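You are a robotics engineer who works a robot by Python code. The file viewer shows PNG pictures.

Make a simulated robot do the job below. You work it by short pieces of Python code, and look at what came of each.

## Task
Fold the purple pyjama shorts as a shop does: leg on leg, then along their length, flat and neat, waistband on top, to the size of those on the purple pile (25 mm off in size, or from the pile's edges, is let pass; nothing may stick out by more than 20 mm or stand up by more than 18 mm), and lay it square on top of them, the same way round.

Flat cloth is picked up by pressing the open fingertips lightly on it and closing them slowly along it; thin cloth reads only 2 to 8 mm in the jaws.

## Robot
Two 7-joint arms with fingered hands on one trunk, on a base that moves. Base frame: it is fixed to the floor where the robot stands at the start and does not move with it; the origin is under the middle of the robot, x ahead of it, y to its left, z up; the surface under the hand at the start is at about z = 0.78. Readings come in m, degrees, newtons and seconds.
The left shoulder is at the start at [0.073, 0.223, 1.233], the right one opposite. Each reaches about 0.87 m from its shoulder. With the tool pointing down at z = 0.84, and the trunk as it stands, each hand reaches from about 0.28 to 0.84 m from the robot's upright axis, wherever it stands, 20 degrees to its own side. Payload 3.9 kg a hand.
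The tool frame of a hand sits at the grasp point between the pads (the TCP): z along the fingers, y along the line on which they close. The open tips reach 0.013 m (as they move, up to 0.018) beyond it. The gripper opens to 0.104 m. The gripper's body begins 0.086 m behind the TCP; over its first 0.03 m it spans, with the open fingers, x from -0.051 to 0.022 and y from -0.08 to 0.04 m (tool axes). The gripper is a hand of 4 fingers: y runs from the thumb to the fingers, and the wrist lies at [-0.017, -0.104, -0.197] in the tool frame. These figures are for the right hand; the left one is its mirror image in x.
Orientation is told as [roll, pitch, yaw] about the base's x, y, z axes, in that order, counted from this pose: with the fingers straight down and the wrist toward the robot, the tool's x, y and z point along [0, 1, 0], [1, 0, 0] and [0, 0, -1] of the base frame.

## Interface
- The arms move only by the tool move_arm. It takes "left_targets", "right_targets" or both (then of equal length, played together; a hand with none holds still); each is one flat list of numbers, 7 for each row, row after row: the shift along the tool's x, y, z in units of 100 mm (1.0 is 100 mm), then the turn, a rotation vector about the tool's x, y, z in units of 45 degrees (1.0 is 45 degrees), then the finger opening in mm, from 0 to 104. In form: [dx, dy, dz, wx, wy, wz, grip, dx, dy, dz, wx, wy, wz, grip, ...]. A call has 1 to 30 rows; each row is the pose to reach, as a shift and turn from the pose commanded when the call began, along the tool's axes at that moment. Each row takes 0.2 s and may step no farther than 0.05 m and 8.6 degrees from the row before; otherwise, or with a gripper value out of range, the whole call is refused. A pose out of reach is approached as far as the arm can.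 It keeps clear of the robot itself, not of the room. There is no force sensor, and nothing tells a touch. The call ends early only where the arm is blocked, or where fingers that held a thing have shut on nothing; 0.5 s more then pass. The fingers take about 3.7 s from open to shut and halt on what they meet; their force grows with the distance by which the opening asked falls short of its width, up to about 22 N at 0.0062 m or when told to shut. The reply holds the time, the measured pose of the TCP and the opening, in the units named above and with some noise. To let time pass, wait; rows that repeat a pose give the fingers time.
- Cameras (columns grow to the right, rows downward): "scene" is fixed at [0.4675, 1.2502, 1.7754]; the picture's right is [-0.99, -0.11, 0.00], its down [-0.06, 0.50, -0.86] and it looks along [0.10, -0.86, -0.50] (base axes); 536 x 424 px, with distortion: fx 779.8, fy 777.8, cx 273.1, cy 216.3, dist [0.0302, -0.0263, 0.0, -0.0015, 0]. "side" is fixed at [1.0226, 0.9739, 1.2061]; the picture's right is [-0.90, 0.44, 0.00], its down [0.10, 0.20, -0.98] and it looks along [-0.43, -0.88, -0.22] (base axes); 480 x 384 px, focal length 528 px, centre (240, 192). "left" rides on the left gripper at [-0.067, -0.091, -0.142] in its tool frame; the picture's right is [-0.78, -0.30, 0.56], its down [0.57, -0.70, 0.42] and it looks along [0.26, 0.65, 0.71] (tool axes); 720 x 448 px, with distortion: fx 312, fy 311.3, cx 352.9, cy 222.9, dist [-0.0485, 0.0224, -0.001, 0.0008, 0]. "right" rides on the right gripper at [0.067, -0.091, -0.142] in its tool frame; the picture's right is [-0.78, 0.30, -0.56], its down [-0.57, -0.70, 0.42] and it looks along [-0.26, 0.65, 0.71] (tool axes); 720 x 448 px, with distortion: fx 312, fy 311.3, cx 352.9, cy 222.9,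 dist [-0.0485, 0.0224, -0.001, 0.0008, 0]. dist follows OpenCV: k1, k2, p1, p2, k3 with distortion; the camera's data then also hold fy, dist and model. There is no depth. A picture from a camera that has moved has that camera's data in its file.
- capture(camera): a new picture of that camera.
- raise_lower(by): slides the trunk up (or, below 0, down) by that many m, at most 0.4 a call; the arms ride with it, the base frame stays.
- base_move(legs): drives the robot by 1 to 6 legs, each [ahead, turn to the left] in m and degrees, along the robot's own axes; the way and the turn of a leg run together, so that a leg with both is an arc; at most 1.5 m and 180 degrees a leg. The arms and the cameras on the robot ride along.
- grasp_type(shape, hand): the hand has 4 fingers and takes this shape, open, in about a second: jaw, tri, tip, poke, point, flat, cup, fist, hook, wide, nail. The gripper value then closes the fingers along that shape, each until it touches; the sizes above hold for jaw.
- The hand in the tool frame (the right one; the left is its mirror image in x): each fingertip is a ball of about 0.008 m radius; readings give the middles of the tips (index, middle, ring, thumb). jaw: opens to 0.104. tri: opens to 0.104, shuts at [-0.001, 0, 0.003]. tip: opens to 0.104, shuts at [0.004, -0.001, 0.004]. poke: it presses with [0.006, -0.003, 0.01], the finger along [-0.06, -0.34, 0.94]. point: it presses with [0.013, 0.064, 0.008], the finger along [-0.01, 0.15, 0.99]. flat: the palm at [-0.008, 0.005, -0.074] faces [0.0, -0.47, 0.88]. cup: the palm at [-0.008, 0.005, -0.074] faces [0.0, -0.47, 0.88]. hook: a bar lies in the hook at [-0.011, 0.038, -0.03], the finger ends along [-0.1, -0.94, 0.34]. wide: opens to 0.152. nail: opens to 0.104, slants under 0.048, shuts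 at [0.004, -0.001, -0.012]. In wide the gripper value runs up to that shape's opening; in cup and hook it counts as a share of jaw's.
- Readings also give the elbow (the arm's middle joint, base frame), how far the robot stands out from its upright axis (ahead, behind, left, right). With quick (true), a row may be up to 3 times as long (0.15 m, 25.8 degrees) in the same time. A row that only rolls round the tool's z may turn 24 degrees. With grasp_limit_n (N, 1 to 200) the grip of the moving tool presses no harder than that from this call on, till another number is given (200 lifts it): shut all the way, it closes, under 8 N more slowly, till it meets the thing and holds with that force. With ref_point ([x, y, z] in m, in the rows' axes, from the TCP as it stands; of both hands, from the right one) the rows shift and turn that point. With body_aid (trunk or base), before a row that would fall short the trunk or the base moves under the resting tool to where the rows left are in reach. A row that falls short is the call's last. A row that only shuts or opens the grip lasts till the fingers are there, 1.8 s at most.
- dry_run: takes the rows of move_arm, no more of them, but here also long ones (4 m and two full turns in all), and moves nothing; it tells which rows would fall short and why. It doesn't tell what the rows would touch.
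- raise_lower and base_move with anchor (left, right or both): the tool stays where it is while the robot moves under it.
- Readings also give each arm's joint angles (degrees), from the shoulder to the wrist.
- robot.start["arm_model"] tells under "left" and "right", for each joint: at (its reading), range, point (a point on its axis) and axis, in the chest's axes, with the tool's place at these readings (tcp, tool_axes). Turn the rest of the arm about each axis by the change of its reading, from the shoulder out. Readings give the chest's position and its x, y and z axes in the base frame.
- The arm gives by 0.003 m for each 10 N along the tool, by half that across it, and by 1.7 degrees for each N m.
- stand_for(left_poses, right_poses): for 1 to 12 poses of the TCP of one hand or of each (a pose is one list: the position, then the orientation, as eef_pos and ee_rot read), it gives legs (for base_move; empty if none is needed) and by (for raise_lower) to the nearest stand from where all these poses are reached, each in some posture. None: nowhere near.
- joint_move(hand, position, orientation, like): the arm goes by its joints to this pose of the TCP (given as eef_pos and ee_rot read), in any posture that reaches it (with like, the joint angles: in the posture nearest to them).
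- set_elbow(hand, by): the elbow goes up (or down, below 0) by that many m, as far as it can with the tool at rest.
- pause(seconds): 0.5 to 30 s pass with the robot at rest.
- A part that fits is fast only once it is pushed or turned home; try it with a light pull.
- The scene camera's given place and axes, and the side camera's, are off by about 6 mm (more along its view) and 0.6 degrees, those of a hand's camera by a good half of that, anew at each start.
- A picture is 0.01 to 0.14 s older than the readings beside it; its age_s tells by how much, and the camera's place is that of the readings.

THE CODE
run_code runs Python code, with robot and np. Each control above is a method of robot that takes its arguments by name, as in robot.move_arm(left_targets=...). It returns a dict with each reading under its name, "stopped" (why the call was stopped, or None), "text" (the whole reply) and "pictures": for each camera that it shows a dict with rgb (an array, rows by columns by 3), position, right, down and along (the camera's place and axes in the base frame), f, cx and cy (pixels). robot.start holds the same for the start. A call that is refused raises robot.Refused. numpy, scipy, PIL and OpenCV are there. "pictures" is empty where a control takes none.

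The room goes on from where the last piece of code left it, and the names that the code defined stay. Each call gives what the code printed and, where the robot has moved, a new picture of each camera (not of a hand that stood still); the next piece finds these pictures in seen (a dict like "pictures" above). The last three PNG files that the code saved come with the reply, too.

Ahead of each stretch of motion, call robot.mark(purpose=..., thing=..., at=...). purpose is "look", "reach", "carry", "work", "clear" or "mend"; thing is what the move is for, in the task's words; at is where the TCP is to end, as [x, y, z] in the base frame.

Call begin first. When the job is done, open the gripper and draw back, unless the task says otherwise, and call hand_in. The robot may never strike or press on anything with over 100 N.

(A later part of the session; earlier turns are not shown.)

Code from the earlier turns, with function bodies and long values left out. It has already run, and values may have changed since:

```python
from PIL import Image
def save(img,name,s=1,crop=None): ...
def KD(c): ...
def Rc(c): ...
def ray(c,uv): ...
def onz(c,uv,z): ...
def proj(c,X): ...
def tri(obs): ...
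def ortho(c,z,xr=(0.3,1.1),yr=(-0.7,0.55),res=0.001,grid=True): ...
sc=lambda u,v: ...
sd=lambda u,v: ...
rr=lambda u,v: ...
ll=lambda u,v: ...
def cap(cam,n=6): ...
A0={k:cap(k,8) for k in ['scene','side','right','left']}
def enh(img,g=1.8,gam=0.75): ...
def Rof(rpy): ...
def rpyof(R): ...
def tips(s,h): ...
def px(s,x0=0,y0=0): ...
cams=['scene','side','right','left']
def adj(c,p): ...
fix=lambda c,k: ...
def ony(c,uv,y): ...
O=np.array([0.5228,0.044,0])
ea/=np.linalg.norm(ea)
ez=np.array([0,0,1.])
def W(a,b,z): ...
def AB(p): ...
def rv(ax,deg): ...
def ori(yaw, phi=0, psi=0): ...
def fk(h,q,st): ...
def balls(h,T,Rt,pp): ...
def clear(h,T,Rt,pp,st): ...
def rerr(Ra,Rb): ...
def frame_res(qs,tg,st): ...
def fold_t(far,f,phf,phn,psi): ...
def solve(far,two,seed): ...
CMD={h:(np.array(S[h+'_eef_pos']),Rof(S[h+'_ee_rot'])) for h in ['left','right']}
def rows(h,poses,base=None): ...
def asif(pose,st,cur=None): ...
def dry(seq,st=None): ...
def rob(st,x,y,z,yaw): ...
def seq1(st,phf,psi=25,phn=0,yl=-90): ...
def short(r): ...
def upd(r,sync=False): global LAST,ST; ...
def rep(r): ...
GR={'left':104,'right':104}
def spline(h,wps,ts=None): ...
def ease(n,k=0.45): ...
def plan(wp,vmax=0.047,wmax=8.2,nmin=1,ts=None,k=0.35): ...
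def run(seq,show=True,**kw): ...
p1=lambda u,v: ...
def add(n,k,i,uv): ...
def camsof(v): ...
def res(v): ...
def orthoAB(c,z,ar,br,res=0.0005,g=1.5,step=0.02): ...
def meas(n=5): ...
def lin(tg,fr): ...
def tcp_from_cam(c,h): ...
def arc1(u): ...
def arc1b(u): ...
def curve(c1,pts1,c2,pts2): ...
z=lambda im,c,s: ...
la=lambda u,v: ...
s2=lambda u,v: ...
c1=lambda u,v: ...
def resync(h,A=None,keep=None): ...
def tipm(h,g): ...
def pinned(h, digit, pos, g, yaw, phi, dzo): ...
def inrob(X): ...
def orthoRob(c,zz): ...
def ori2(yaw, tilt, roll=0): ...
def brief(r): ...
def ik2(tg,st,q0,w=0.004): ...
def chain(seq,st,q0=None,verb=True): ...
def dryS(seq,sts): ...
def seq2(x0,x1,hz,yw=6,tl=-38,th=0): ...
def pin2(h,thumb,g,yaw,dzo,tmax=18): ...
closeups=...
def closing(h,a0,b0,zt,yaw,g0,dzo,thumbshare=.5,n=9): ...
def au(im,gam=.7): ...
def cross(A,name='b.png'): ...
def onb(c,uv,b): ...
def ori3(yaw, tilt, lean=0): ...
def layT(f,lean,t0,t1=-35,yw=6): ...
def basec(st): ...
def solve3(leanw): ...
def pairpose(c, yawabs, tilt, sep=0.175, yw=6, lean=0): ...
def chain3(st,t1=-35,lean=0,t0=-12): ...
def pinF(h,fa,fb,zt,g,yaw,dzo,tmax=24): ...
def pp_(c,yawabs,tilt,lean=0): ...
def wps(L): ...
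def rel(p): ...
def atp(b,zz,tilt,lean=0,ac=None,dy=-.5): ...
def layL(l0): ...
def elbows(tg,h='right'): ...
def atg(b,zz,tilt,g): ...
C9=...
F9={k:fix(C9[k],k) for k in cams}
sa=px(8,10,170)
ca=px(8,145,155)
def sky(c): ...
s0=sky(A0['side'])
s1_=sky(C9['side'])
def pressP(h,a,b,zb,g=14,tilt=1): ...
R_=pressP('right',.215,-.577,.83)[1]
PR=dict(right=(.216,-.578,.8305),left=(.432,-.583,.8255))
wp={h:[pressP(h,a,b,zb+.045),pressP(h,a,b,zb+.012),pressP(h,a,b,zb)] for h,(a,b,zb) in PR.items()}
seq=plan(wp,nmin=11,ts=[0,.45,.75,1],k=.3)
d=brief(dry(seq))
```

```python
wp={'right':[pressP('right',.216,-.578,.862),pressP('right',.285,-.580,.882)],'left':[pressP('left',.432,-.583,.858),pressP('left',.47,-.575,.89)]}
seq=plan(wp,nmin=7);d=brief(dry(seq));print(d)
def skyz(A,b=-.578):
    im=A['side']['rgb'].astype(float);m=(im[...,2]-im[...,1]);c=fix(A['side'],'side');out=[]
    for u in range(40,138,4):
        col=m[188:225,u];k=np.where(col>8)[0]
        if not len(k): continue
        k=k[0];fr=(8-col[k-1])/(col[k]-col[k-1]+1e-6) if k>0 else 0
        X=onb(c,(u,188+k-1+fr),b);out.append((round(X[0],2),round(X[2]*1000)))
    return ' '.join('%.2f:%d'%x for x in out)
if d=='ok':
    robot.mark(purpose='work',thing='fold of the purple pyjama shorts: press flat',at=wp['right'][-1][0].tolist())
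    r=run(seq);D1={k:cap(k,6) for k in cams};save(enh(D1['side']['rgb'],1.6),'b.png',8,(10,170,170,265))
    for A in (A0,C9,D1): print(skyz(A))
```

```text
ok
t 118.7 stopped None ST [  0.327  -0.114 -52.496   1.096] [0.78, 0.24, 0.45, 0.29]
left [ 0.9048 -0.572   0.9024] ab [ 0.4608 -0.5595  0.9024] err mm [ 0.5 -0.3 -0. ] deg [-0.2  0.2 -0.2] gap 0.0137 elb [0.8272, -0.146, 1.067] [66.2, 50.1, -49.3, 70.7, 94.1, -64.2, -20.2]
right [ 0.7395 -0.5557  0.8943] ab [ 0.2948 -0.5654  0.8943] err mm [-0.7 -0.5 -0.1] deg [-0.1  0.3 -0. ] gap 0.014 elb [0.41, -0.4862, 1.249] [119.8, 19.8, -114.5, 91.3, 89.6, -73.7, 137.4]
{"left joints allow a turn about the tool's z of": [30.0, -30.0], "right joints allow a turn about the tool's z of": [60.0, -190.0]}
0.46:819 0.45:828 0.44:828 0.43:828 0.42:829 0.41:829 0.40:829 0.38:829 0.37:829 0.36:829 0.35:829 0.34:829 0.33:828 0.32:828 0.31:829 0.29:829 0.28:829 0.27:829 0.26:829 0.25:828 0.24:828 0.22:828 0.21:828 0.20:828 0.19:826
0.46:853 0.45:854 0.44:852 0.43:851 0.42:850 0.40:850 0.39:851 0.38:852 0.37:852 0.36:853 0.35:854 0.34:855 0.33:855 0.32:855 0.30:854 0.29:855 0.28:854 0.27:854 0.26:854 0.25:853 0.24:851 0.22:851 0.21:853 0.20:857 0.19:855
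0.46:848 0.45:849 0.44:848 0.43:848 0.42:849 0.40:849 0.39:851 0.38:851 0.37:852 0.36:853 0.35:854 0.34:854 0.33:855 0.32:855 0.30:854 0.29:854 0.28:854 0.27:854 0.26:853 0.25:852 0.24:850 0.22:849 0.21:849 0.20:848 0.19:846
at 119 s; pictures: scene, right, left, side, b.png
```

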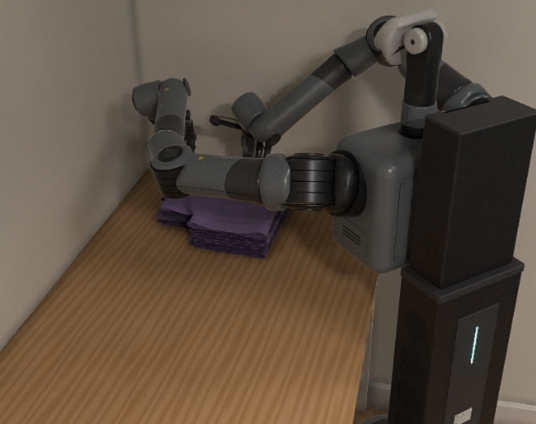

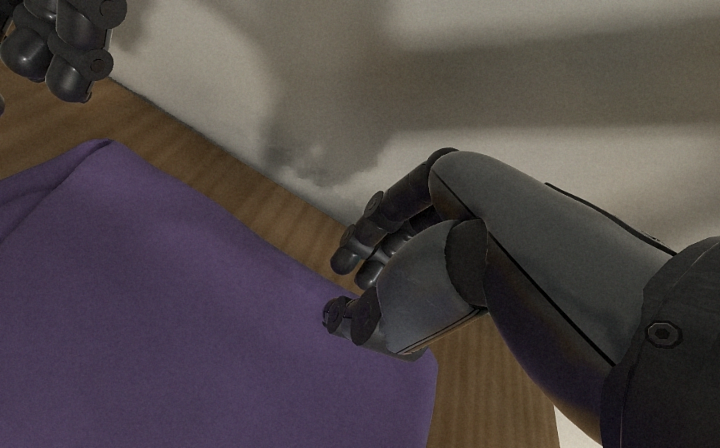

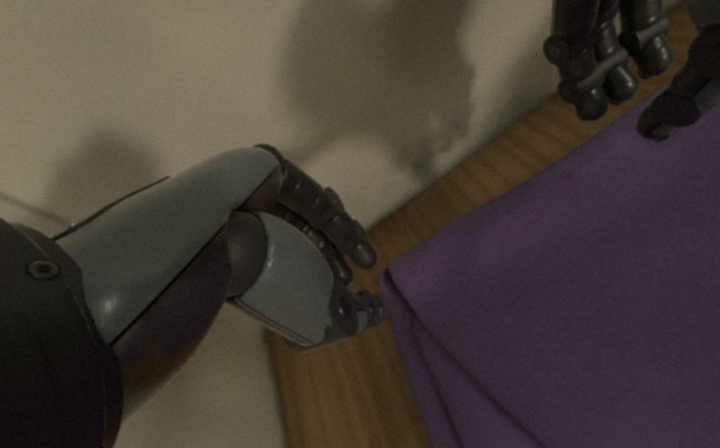

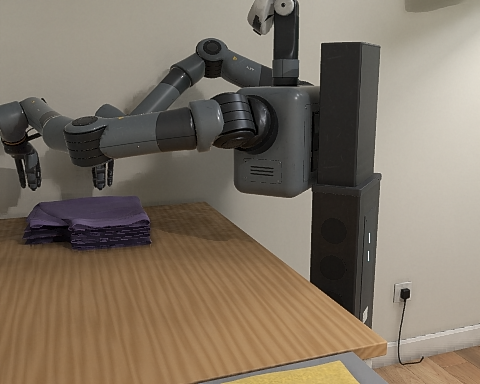

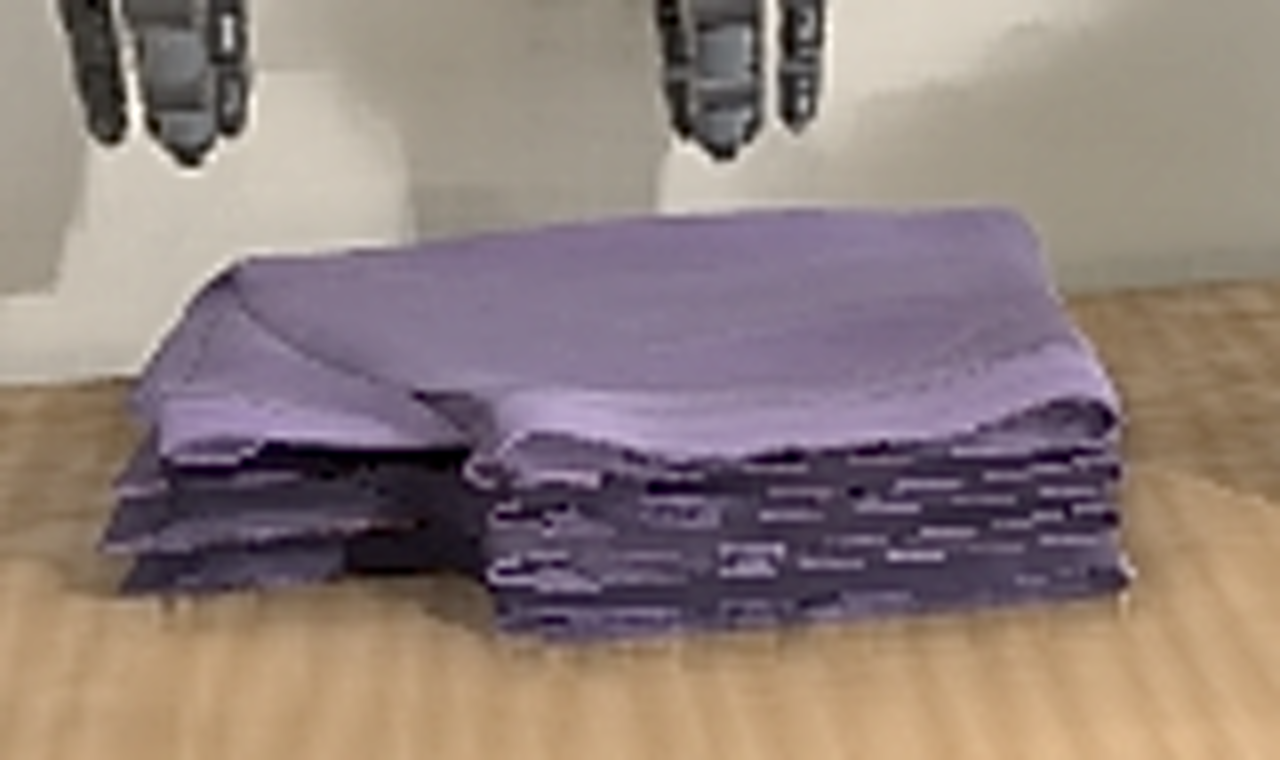

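```python
import inspect
A={k:cap(k) for k in ['scene','side','left','right']}
print(skyz(A))
for h in CMD: print(h, CMD[h], GR[h])
save(enh(A['side']['rgb'],1.6),'b.png',8,(10,170,170,265))
save(enh(A['scene']['rgb'],1.4),'a.png',2)
save(enh(A['right']['rgb'],1.4),'c.png',2)
```

```text
0.46:848 0.45:849 0.44:848 0.43:848 0.42:849 0.40:849 0.39:851 0.38:851 0.37:852 0.36:853 0.35:854 0.34:854 0.33:855 0.32:855 0.30:854 0.29:854 0.28:854 0.27:854 0.26:853 0.25:851 0.24:850 0.22:849 0.21:849 0.20:848 0.19:846
left (array([ 0.9043, -0.5717,  0.9024]), array([[ 0.9771, -0.1936, -0.0888],
       [-0.1946, -0.9809, -0.0033],
       [-0.0865,  0.0205, -0.996 ]])) 14.0
right (array([ 0.7402, -0.5552,  0.8944]), array([[ 0.9887, -0.125 ,  0.0833],
       [-0.1228, -0.992 , -0.0311],
       [ 0.0865,  0.0205, -0.996 ]])) 14.0
at 119 s; pictures: b.png, a.png, c.png
```

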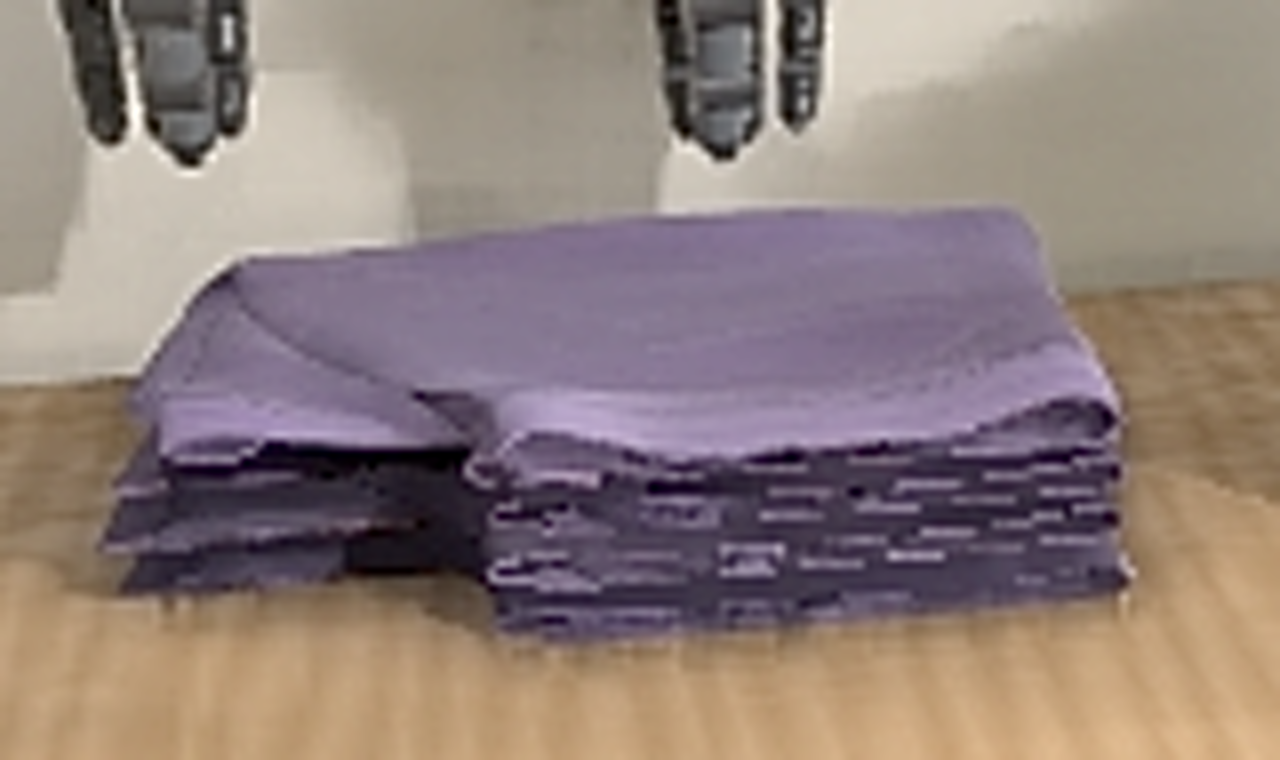

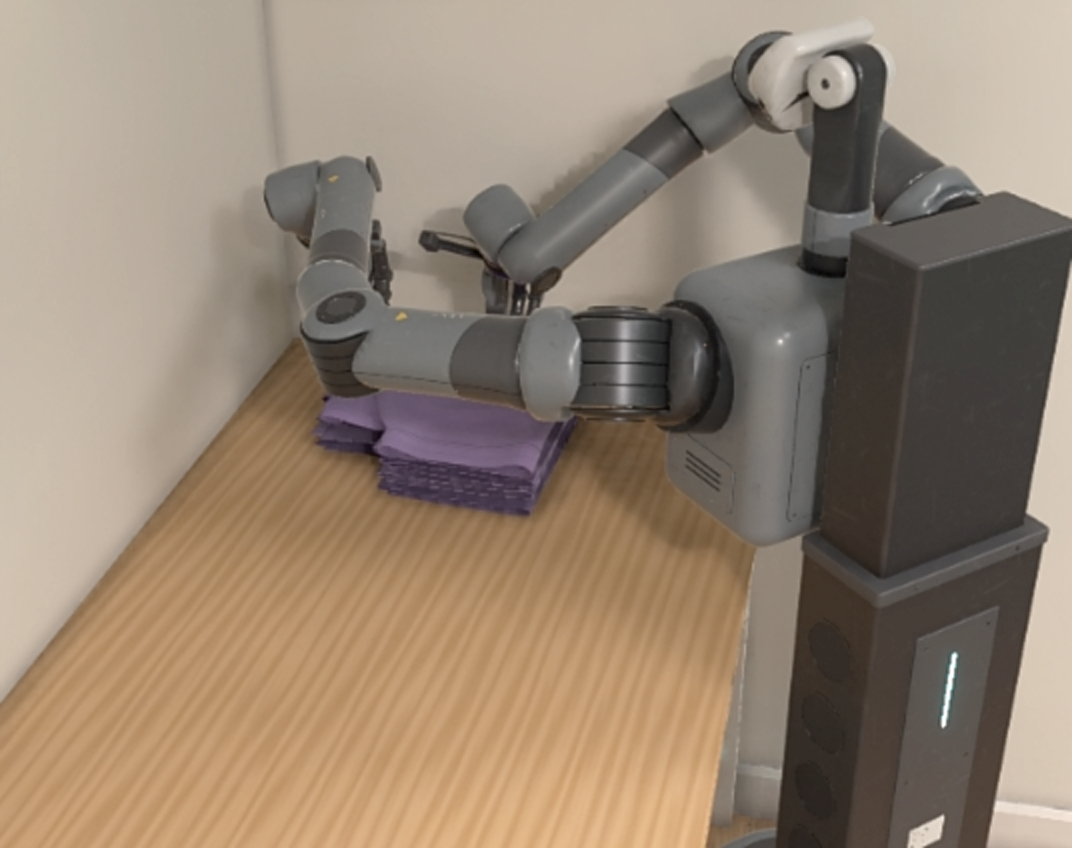

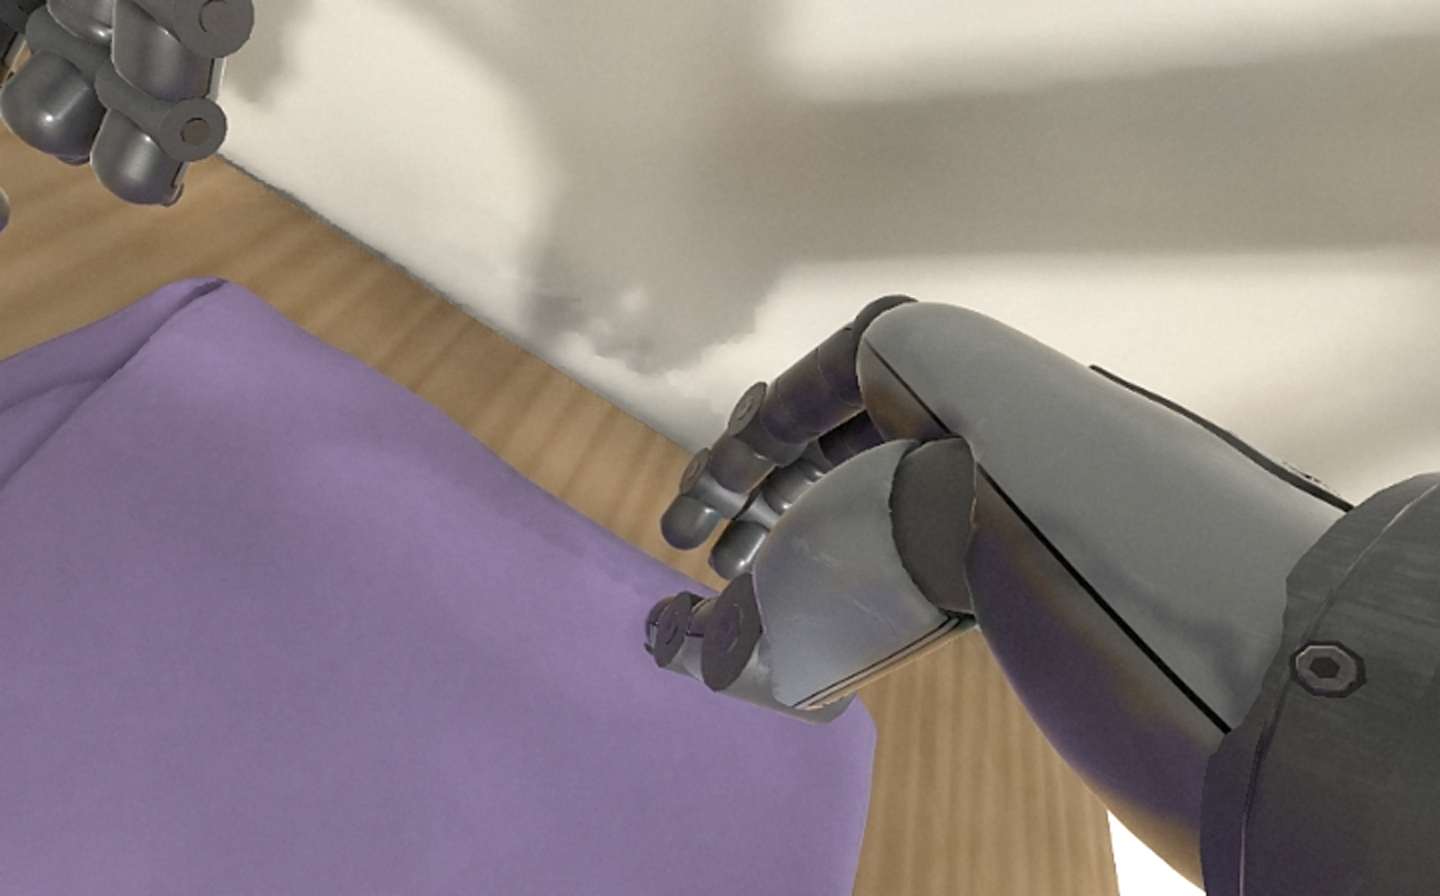

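```python
print(LAST['text'][:1500] if isinstance(LAST,dict) else LAST)
pl,Rl,_=pressP('left',.47,-.58,.89)
for (a,b,z) in [(.50,-.42,1.0),(.50,-.36,1.02),(.48,-.30,1.02),(.46,-.25,1.03)]:
    R=rv(ez,-75)@ori2(-2,-10,-5)
    s=plan({'left':[(W(a,b,z),R,104)]})
    print(a,b,z,len(s['left']),brief(dry(s)))
for a in [.285,.345]:
    s=plan({'right':[pressP('right',a,-.58,.87),pressP('right',a,-.58,.835)]})
    print(a,brief(dry(s)))
```

```text
t: 118.7
left_eef_pos: [0.9048, -0.572, 0.9024]
left_ee_rot: [-5.1, -1.4, -101.4]
left_finger_gap: 0.0137
left_shape: jaw
left_fingertips: [[-0.0083, 0.0146, 0.004], [0.0108, 0.0148, 0.0041], [0.0315, 0.0153, 0.0003], [-0.0002, -0.0146, 0.0026]]
left_joint angles: [66.2, 50.1, -49.3, 70.7, 94.1, -64.2, -20.2]
left_elbow: [0.8272, -0.146, 1.067]
right_eef_pos: [0.7395, -0.5557, 0.8943]
right_ee_rot: [4.7, -1.3, -97.2]
right_finger_gap: 0.014
right_shape: jaw
right_fingertips: [[0.0081, 0.0142, 0.0043], [-0.0105, 0.0157, 0.0043], [-0.0312, 0.0153, -0.0001], [0.0, -0.0156, 0.0036]]
right_joint angles: [119.8, 19.8, -114.5, 91.3, 89.6, -73.7, 137.4]
right_elbow: [0.41, -0.4862, 1.249]
left joints allow a turn about the tool's z of: [30.0, -30.0]
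right joints allow a turn about the tool's z of: [60.0, -190.0]
trunk travel left (down, up): [-0.548, 0.392]
robot x, y, heading: [0.3275, -0.115, -52.2]
stands out: [0.78, 0.24, 0.45, 0.29]
chest position: [0.3274, -0.1137, 1.0957]
chest axes: [[0.6088, -0.7933, -0.0002], [0.7933, 0.6088, -0.0001], [0.0001, -0.0001, 1.0]]
0.5 -0.42 1.0 5 ok
0.5 -0.36 1.02 7 ok
0.48 -0.3 1.02 8 ok
0.46 -0.25 1.03 10 ok
0.285 ok
0.345 ok
at 119 s; pictures: scene, side
```

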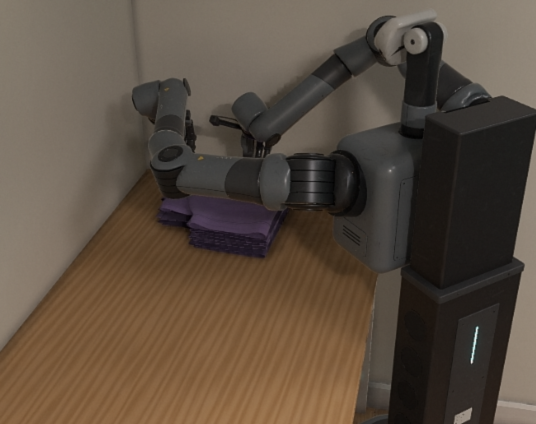

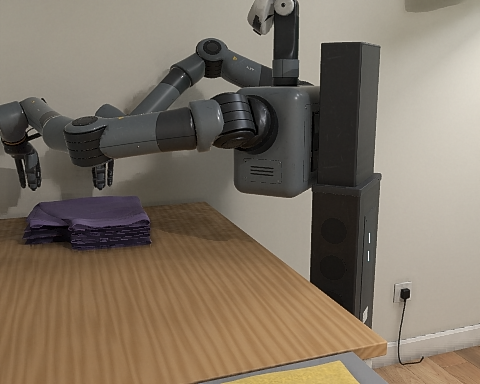

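```python
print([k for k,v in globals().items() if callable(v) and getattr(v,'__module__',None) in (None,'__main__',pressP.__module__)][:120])
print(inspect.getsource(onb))
c=fix(A['scene'],'scene')
def onz_(c,uv,z):
    X1=onb(c,uv,-.3);X2=onb(c,uv,-.6)
    X1=np.array(X1);X2=np.array(X2);t=(z-X1[2])/(X2[2]-X1[2]);return X1+t*(X2-X1)
for uv in [(2,349),(75,262),(148,173)]: print(onz_(c,uv,.78))
cs=fix(A['side'],'side')
for nm,(u,v) in dict(outer_edge=(560,430),outer_back=(540,395),mid_edge=(720,460),near_edge=(1070,398),near_back=(1070,350),hemtop=(230,440),crotch=(420,392)).items():
    print(nm,[np.round(onb(cs,(10+u/8-.5,170+v/8-.5),b),3) for b in (-.325,-.36)])
save(enh(A['left']['rgb'],1.4),'c.png',2)
```

```text
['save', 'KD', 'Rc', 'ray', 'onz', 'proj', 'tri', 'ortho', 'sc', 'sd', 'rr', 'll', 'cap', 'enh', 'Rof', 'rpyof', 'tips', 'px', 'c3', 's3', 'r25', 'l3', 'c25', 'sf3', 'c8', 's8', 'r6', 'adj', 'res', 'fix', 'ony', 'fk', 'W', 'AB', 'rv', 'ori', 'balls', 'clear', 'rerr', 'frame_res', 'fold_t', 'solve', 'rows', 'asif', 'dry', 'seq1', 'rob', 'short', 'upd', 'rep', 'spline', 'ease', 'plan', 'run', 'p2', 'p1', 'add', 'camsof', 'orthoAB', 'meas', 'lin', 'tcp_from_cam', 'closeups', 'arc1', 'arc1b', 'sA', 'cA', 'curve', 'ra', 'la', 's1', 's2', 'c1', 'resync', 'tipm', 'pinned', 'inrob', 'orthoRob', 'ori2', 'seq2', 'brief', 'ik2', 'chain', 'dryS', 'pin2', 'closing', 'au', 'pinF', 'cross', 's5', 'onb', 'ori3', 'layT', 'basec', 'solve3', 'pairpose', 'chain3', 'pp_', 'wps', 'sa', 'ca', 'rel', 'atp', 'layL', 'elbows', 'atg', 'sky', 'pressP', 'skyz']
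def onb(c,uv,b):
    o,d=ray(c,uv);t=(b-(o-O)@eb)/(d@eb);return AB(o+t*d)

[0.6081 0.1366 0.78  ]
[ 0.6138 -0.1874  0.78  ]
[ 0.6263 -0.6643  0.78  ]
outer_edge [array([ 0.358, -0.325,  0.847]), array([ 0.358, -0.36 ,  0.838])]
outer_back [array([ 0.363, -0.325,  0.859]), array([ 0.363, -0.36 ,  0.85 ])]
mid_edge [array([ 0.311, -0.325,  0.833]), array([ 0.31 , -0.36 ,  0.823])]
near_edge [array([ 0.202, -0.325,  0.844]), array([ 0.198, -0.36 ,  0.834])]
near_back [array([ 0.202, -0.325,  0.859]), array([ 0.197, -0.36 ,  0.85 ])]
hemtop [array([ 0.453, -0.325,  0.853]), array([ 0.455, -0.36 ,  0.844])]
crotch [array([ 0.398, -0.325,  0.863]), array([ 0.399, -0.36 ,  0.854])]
at 119 s; pictures: c.png
```

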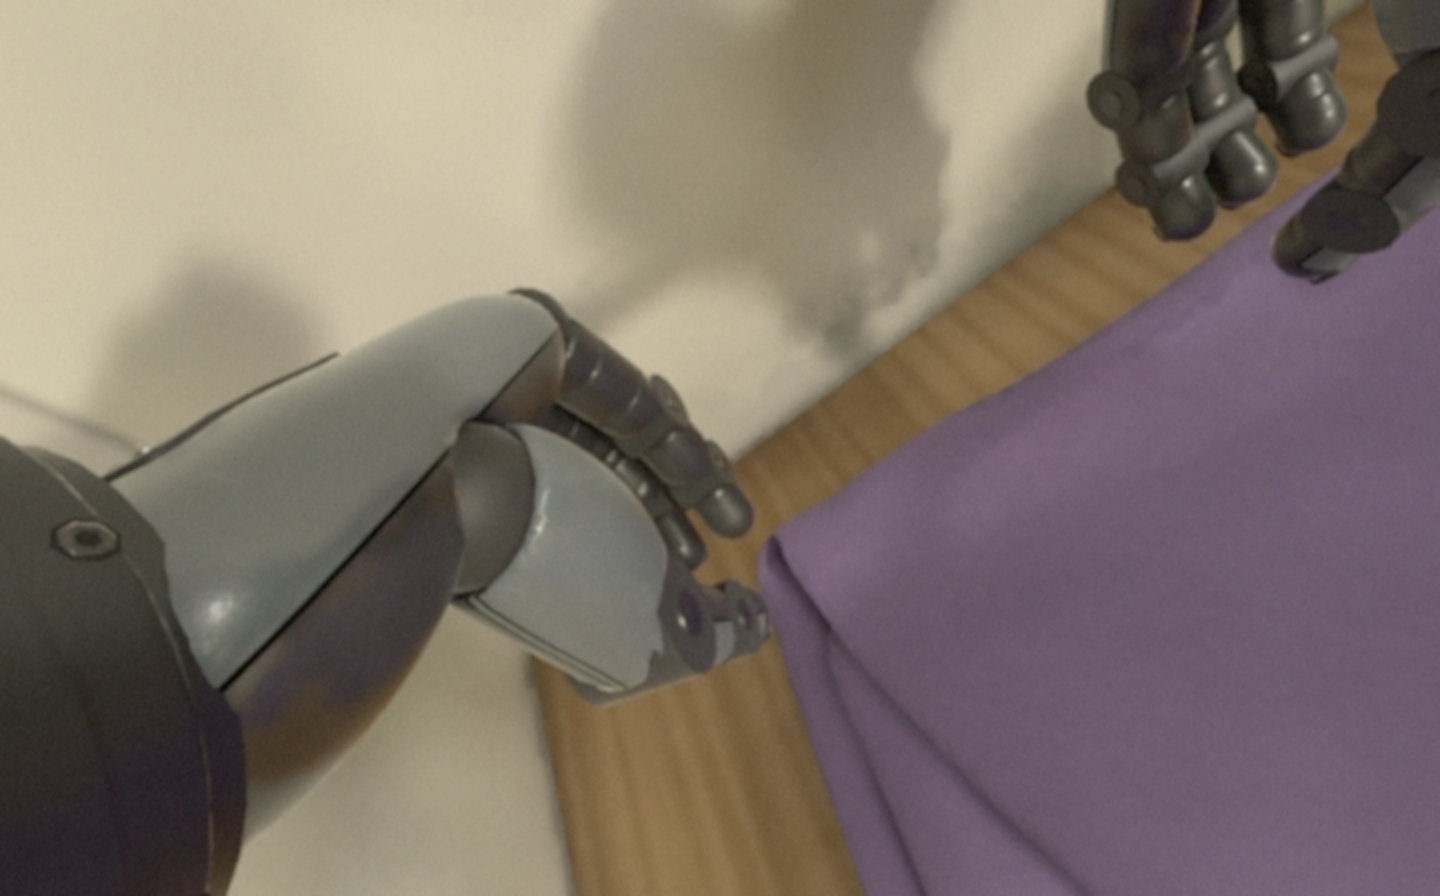

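```python
Rl=rv(ez,-70)@ori2(-2,-5,-5)
Lend=(W(.44,-.20,1.02),Rl,104)
sl=plan({'left':[(W(.465,-.47,.96),rv(ez,-86)@ori2(-2,0,-5),40),Lend]},nmin=11)['left']
n=len(sl);print(n)
zs=[.872,.856,.843,.837,.835,.835,.835,.843,.858,.868]
sr=[pressP('right',.285,-.580,z) for z in zs]
sr[-1]=pressP('right',.300,-.580,.870)
sr+= [pressP('right',.325,-.580,.872),pressP('right',.342,-.580,.870)]
while len(sl)<len(sr): sl.append(sl[-1])
while len(sr)<len(sl): sr.append(sr[-1])
seq={'left':sl,'right':sr}
d=brief(dry(seq));print(d)
if d=='ok':
    robot.mark(purpose='work',thing='purple pyjama shorts: press the fold flat',at=[float(x) for x in sr[5][0]])
    r=run(seq)
    A={k:cap(k) for k in ['scene','side','left','right']}
    print(skyz(A))
    save(enh(A['side']['rgb'],1.6),'b.png',8,(10,170,170,265))
```

```text
11
ok
t 121.8 stopped None ST [  0.327  -0.114 -52.492   1.096] [0.68, 0.24, 0.54, 0.3]
left [ 0.9328 -0.2133  1.0189] ab [ 0.4407 -0.2003  1.0189] err mm [ 0.6 -0.3 -1.1] deg [-0.3  0.3 -0. ] gap 0.104 elb [0.717, 0.1379, 1.2559] [45.7, 128.7, -43.4, 115.9, 139.1, -55.6, -22.0]
right [ 0.7959 -0.5631  0.8823] ab [ 0.3517 -0.5652  0.8823] err mm [-0.8 -0.3 -0.1] deg [-0.1  0.4 -0. ] gap 0.0148 elb [0.4489, -0.461, 1.2028] [114.6, 8.2, -114.1, 70.5, 91.9, -74.5, 128.9]
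{"left joints allow a turn about the tool's z of": [90.0, -180.0], "right joints allow a turn about the tool's z of": [20.0, -160.0]}
0.46:848 0.45:849 0.44:850 0.43:850 0.42:850 0.40:849 0.39:851 0.38:852 0.37:852 0.36:853 0.35:854 0.34:853 0.33:853 0.32:851 0.30:850 0.29:848 0.28:848 0.27:848 0.26:849 0.25:849 0.24:849 0.22:848 0.21:849 0.20:849 0.19:846
at 122 s; pictures: scene, right, left, side, b.png
```

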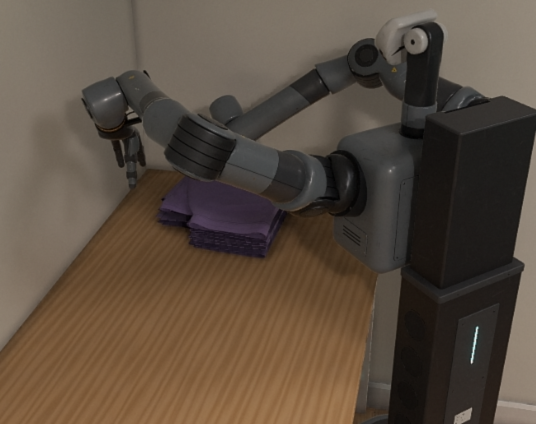

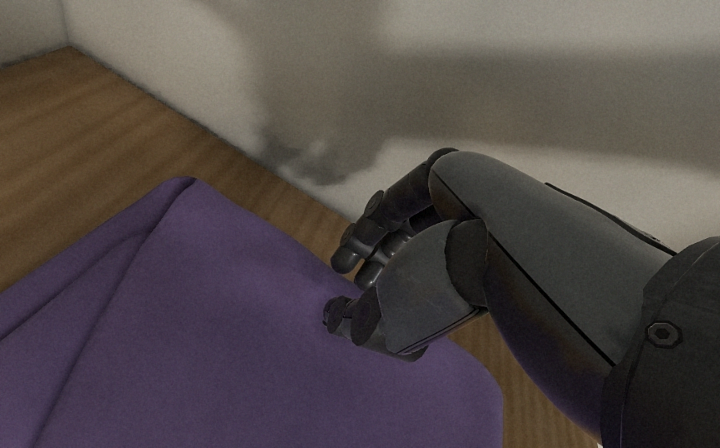

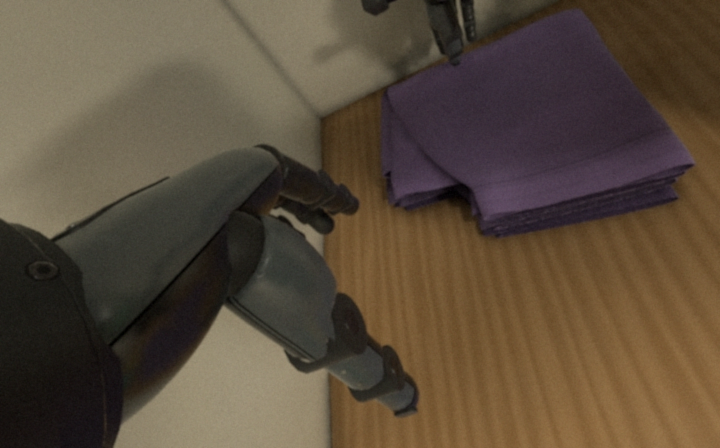

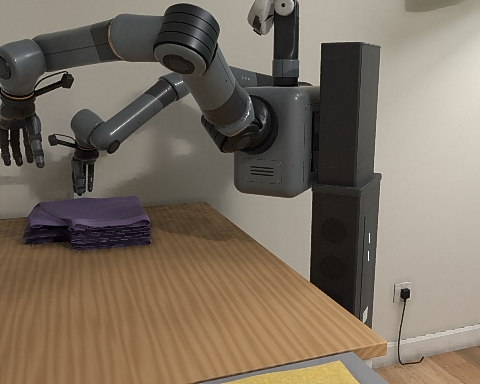

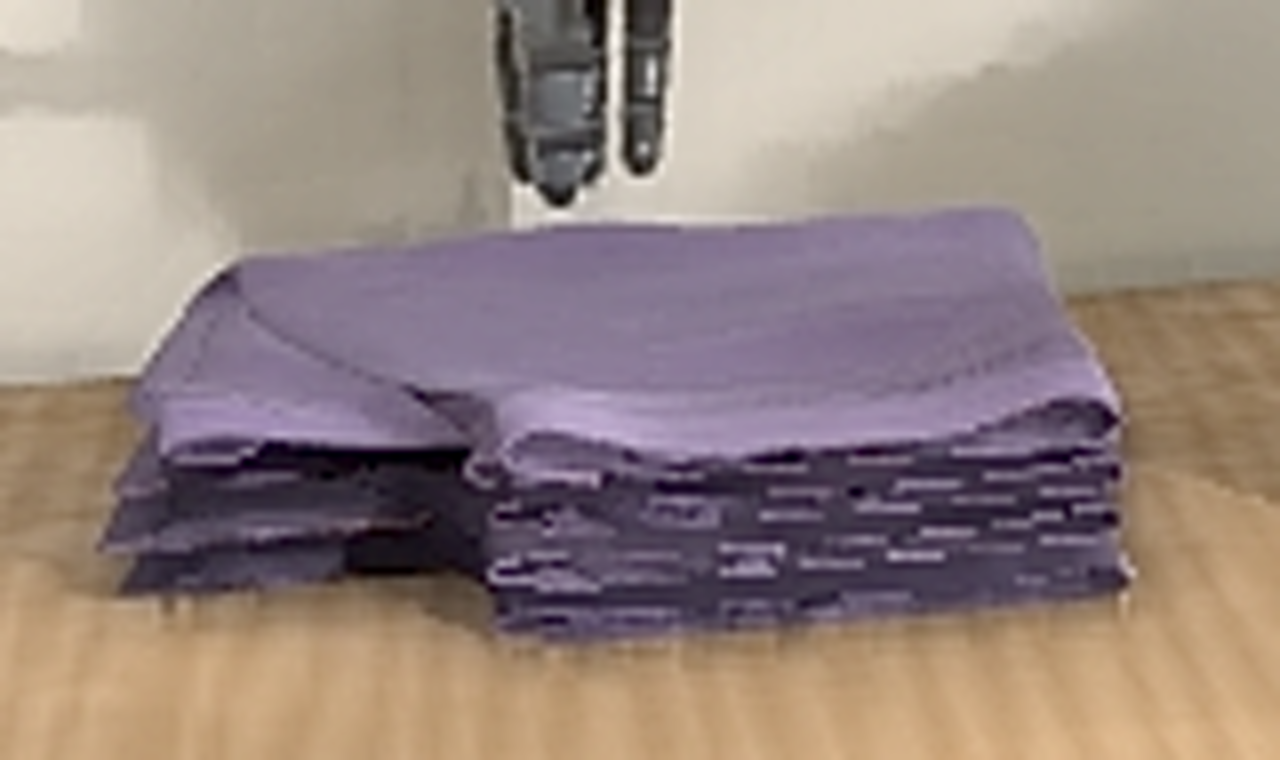

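```python
zs=[.857,.844,.837,.835,.835,.835,.843,.858,.875]
sr=[pressP('right',.352 if i else .349,-.580,z) for i,z in enumerate(zs)]
seq={'right':sr}
d=brief(dry(seq));print(d)
if d=='ok':
    robot.mark(purpose='work',thing='purple pyjama shorts: press the fold flat',at=[float(x) for x in sr[4][0]])
    r=run(seq)
    A={k:cap(k) for k in ['scene','side','left','right']}
    print(skyz(A))
    save(enh(A['side']['rgb'],1.6),'b.png',8,(10,170,170,265))
    save(enh(A['left']['rgb'],1.6),'c.png',4,(360,0,720,260))
```

```text
ok
t 124.1 stopped None ST [  0.328  -0.114 -52.484   1.095] [0.69, 0.24, 0.54, 0.3]
left [ 0.9332 -0.2134  1.0185] ab [ 0.4411 -0.2003  1.0185] err mm [ 1.  -0.4 -1.5] deg [-0.3  0.4  0. ] gap 0.104 elb [0.717, 0.138, 1.2551] [45.7, 128.6, -43.4, 115.9, 139.1, -55.7, -22.0]
right [ 0.8062 -0.5642  0.8871] ab [ 0.3621 -0.5649  0.8871] err mm [-0.4 -0.  -0.3] deg [-0.2  0.2 -0. ] gap 0.013 elb [0.4539, -0.4549, 1.1971] [114.1, 6.5, -113.5, 66.6, 92.3, -75.1, 126.9]
{"right joints allow a turn about the tool's z of": [10.0, -80.0]}
0.46:848 0.45:849 0.44:849 0.43:849 0.42:849 0.40:848 0.39:849 0.38:851 0.37:850 0.36:850 0.35:849 0.34:850 0.33:849 0.32:849 0.30:848 0.29:848 0.28:848 0.27:849 0.26:850 0.25:849 0.24:850 0.22:849 0.21:849 0.20:849 0.19:846
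at 124 s; pictures: scene, right, side, b.png, c.png
```

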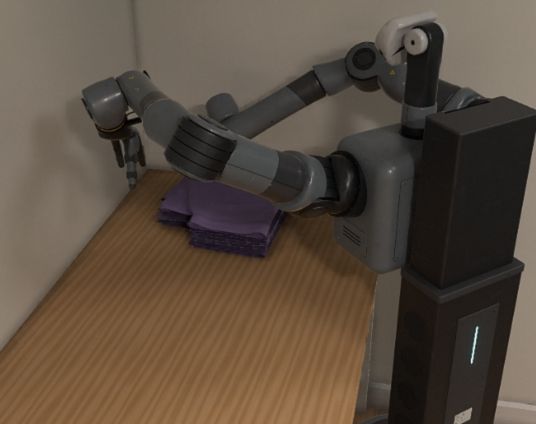

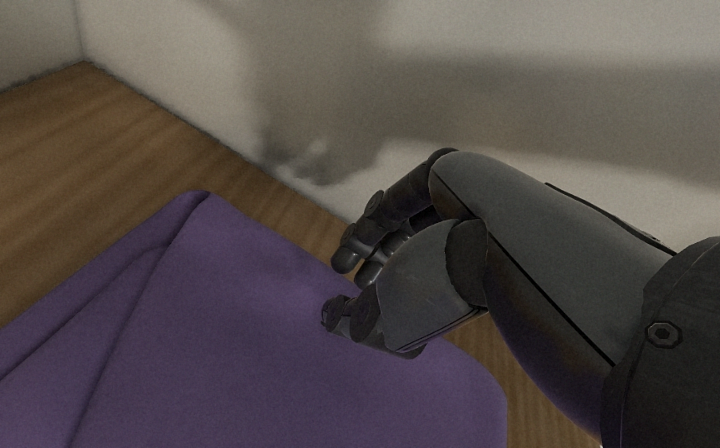

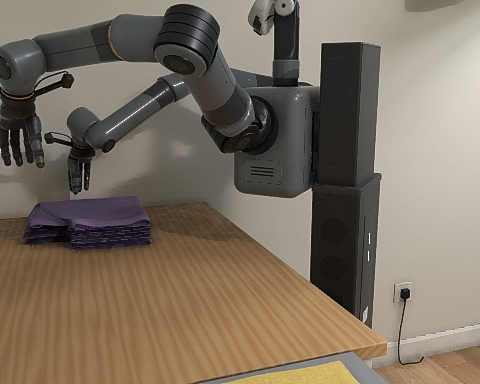

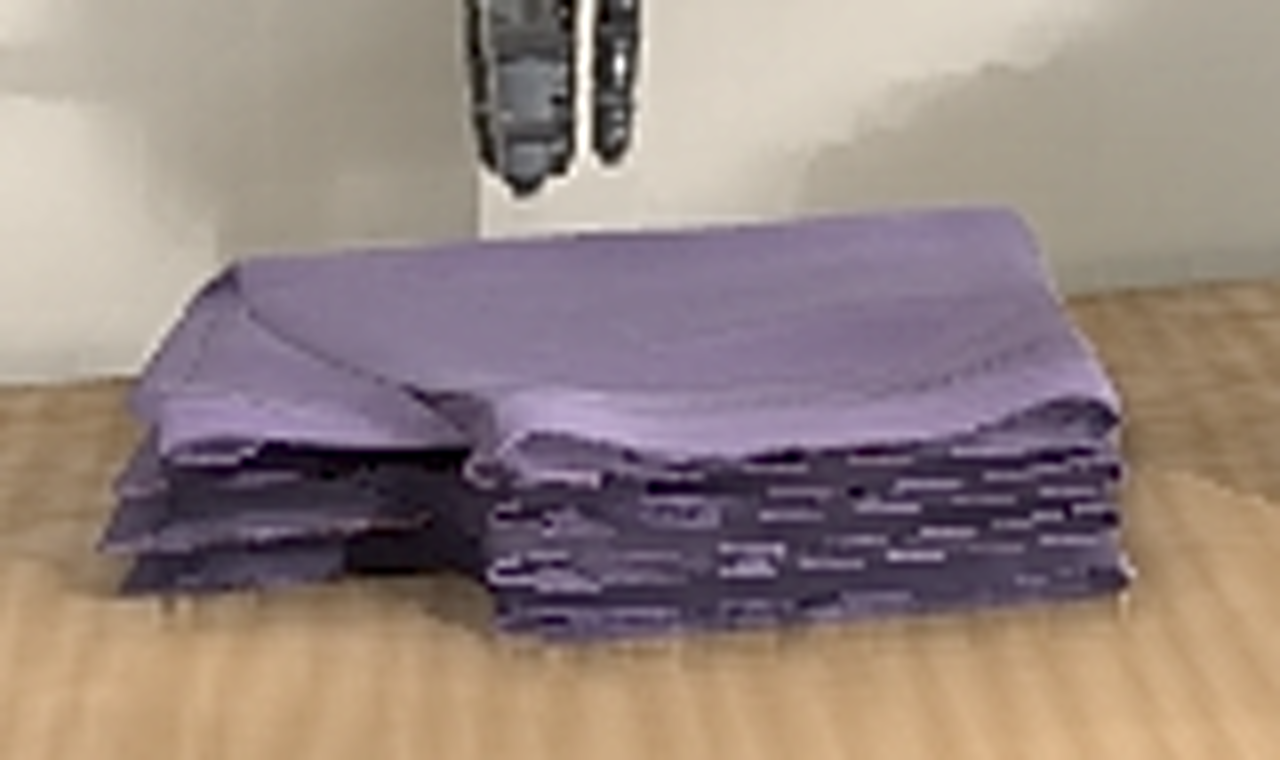

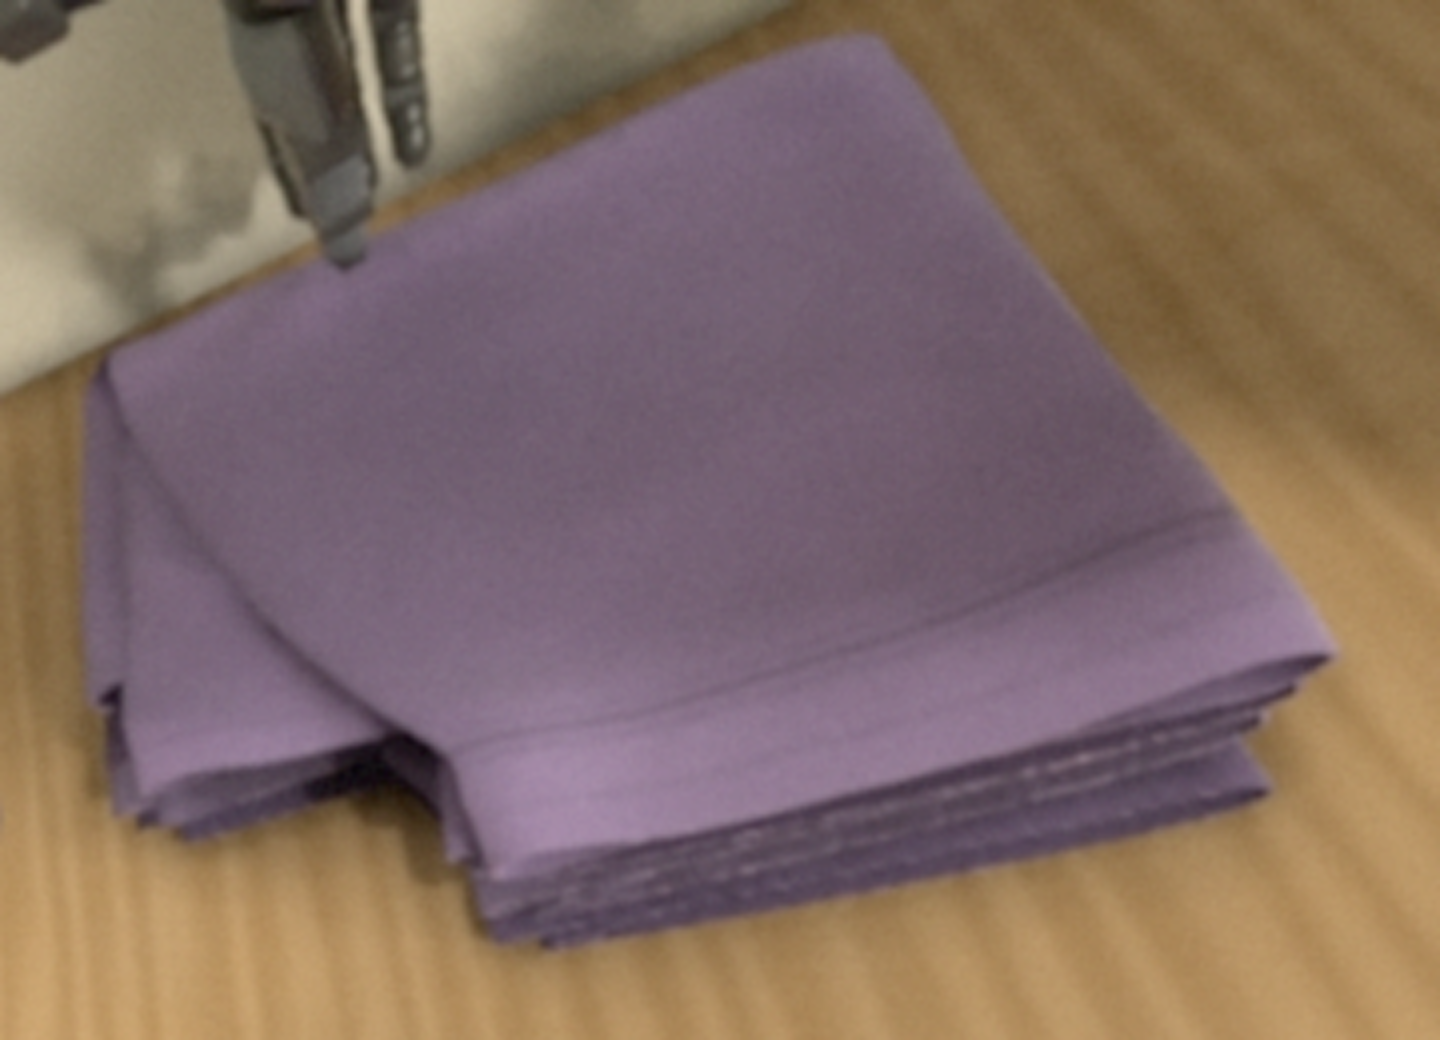

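```python
cs=fix(A['side'],'side');cl=fix(A['left'],'left')
sU=lambda u,v:(10+u/8-.5,170+v/8-.5);lU=lambda u,v:(360+u/4-.5,v/4-.5)
def tri2(P):
    M=np.zeros((3,3));v=np.zeros(3);L=[]
    for c,uv in P:
        o,d=ray(c,uv);d=d/np.linalg.norm(d);Q=np.eye(3)-np.outer(d,d);M+=Q;v+=Q@o;L.append((Q,o))
    X=np.linalg.solve(M,v);return np.round(AB(X),3),[round(1000*np.linalg.norm(Q@(X-o)),1) for Q,o in L]
for nm,s,l in [('near waist corner',(1120,412),(1335,657)),('outer waist corner',(503,462),(490,875)),('hem top corner',(160,458),(142,797)),('seam near',(1082,342),(1235,512)),('seam outer',(492,400),(450,750)),('fold outer',(238,266),(108,355)),('pile near bottom',(1135,575),(1270,795)),('pile outer bottom',(497,628),(540,945)),('loop top outer',(550,430),(560,850)),('loop top near',(1075,398),(1270,662))]:
    print(nm,tri2([(cs,sU(*s)),(cl,lU(*l))]))
for (a,b,z,yw,tl) in [(.30,-.47,1.04,-80,0),(.28,-.46,1.04,-70,0),(.26,-.48,1.04,-70,5),(.30,-.50,1.05,-80,5)]:
    R=rv(ez,yw)@ori2(2,tl,5)
    s=plan({'right':[(W(a,b,z),R,104)]},nmin=9)
    print(a,b,z,len(s['right']),brief(dry(s)))
```

```text
near waist corner (array([ 0.189, -0.302,  0.845]), [np.float64(1.4), np.float64(1.4)])
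outer waist corner (array([ 0.372, -0.305,  0.845]), [np.float64(3.9), np.float64(3.9)])
hem top corner (array([ 0.471, -0.372,  0.835]), [np.float64(6.3), np.float64(6.3)])
seam near (array([ 0.195, -0.337,  0.86 ]), [np.float64(1.7), np.float64(1.7)])
seam outer (array([ 0.373, -0.341,  0.855]), [np.float64(4.6), np.float64(4.6)])
fold outer (array([ 0.454, -0.575,  0.847]), [np.float64(7.0), np.float64(7.0)])
pile near bottom (array([ 0.187, -0.295,  0.793]), [np.float64(1.2), np.float64(1.2)])
pile outer bottom (array([ 0.37 , -0.302,  0.794]), [np.float64(10.6), np.float64(10.6)])
loop top outer (array([ 0.356, -0.301,  0.855]), [np.float64(5.9), np.float64(5.9)])
loop top near (array([ 0.202, -0.302,  0.851]), [np.float64(1.9), np.float64(1.9)])
0.3 -0.47 1.04 9 ok
0.28 -0.46 1.04 9 ok
0.26 -0.48 1.04 9 ok
0.3 -0.5 1.05 9 ok
at 124 s; pictures: scene, side
```

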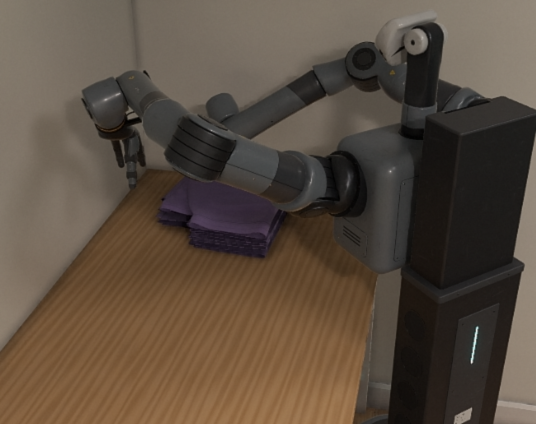

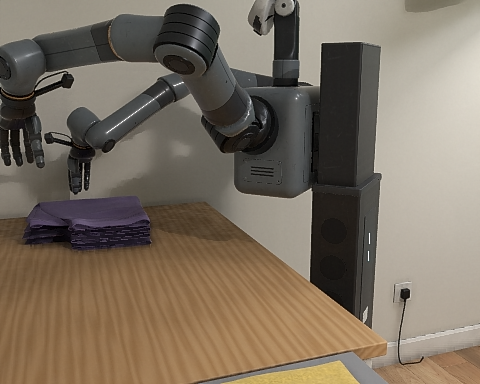

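```python
A={k:cap(k,16) for k in ['scene','side','left']}
cs=fix(A['side'],'side');cl=fix(A['left'],'left');cc=fix(A['scene'],'scene')
def ona(c,uv,a):
    o,d=ray(c,uv);t=(a-(o-O)@ea)/(d@ea);return AB(o+t*d)
im=A['side']['rgb'].astype(float);m=(im[...,2]-im[...,1])
for v in range(196,244,2):
    row=m[v,120:160];k=np.where(row>0.5*(row.max()+row.min()))[0][-1];th=0.5*(row.max()+row.min())
    u=120+k+(row[k]-th)/(row[k]-row[k+1])
    print(v,round(u,2),[np.round(ona(cs,(u,v),a)[1:],3) for a in (.187,.192,.197)])
save(enh(A['side']['rgb'],1.8),'b.png',16,(100,185,165,250))
save(enh(A['scene']['rgb'],2.0),'a.png',9,(150,170,300,265))
g=A['left']['rgb'].astype(float);g=np.clip((g-[55,40,55])*4,0,255).astype(np.uint8)
save(g,'c.png',4,(360,0,720,260))
```

```text
196 136.83 [array([-0.567,  0.849]), array([-0.525,  0.859]), array([-0.483,  0.869])]
198 138.0 [array([-0.541,  0.849]), array([-0.5  ,  0.859]), array([-0.458,  0.869])]
200 138.89 [array([-0.522,  0.848]), array([-0.481,  0.857]), array([-0.441,  0.867])]
202 139.72 [array([-0.505,  0.846]), array([-0.465,  0.855]), array([-0.424,  0.865])]
204 140.5 [array([-0.489,  0.843]), array([-0.449,  0.853]), array([-0.41 ,  0.863])]
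206 141.39 [array([-0.471,  0.842]), array([-0.432,  0.852]), array([-0.393,  0.862])]
208 142.11 [array([-0.458,  0.839]), array([-0.419,  0.849]), array([-0.38 ,  0.859])]
210 143.33 [array([-0.434,  0.84 ]), array([-0.395,  0.85 ]), array([-0.357,  0.86 ])]
212 145.1 [array([-0.399,  0.843]), array([-0.362,  0.853]), array([-0.325,  0.862])]
214 146.36 [array([-0.376,  0.843]), array([-0.34 ,  0.853]), array([-0.303,  0.863])]
216 147.5 [array([-0.356,  0.843]), array([-0.32 ,  0.853]), array([-0.284,  0.863])]
218 148.69 [array([-0.336,  0.843]), array([-0.3  ,  0.853]), array([-0.264,  0.863])]
220 149.27 [array([-0.327,  0.84 ]), array([-0.291,  0.85 ]), array([-0.256,  0.86 ])]
222 149.2 [array([-0.329,  0.834]), array([-0.294,  0.844]), array([-0.259,  0.854])]
224 148.8 [array([-0.338,  0.826]), array([-0.303,  0.836]), array([-0.267,  0.847])]
226 149.44 [array([-0.328,  0.823]), array([-0.293,  0.834]), array([-0.257,  0.844])]
228 150.45 [array([-0.311,  0.823]), array([-0.276,  0.833]), array([-0.242,  0.844])]
230 149.93 [array([-0.322,  0.814]), array([-0.287,  0.825]), array([-0.252,  0.836])]
232 149.06 [array([-0.339,  0.804]), array([-0.304,  0.815]), array([-0.268,  0.826])]
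234 149.83 [array([-0.327,  0.802]), array([-0.291,  0.813]), array([-0.256,  0.824])]
236 149.61 [array([-0.332,  0.795]), array([-0.297,  0.806]), array([-0.261,  0.818])]
238 149.83 [array([-0.33 ,  0.791]), array([-0.294,  0.802]), array([-0.259,  0.813])]
240 150.78 [array([-0.314,  0.79 ]), array([-0.279,  0.801]), array([-0.244,  0.813])]
242 150.94 [array([-0.313,  0.785]), array([-0.278,  0.796]), array([-0.243,  0.808])]
at 124 s; pictures: b.png, a.png, c.png
```

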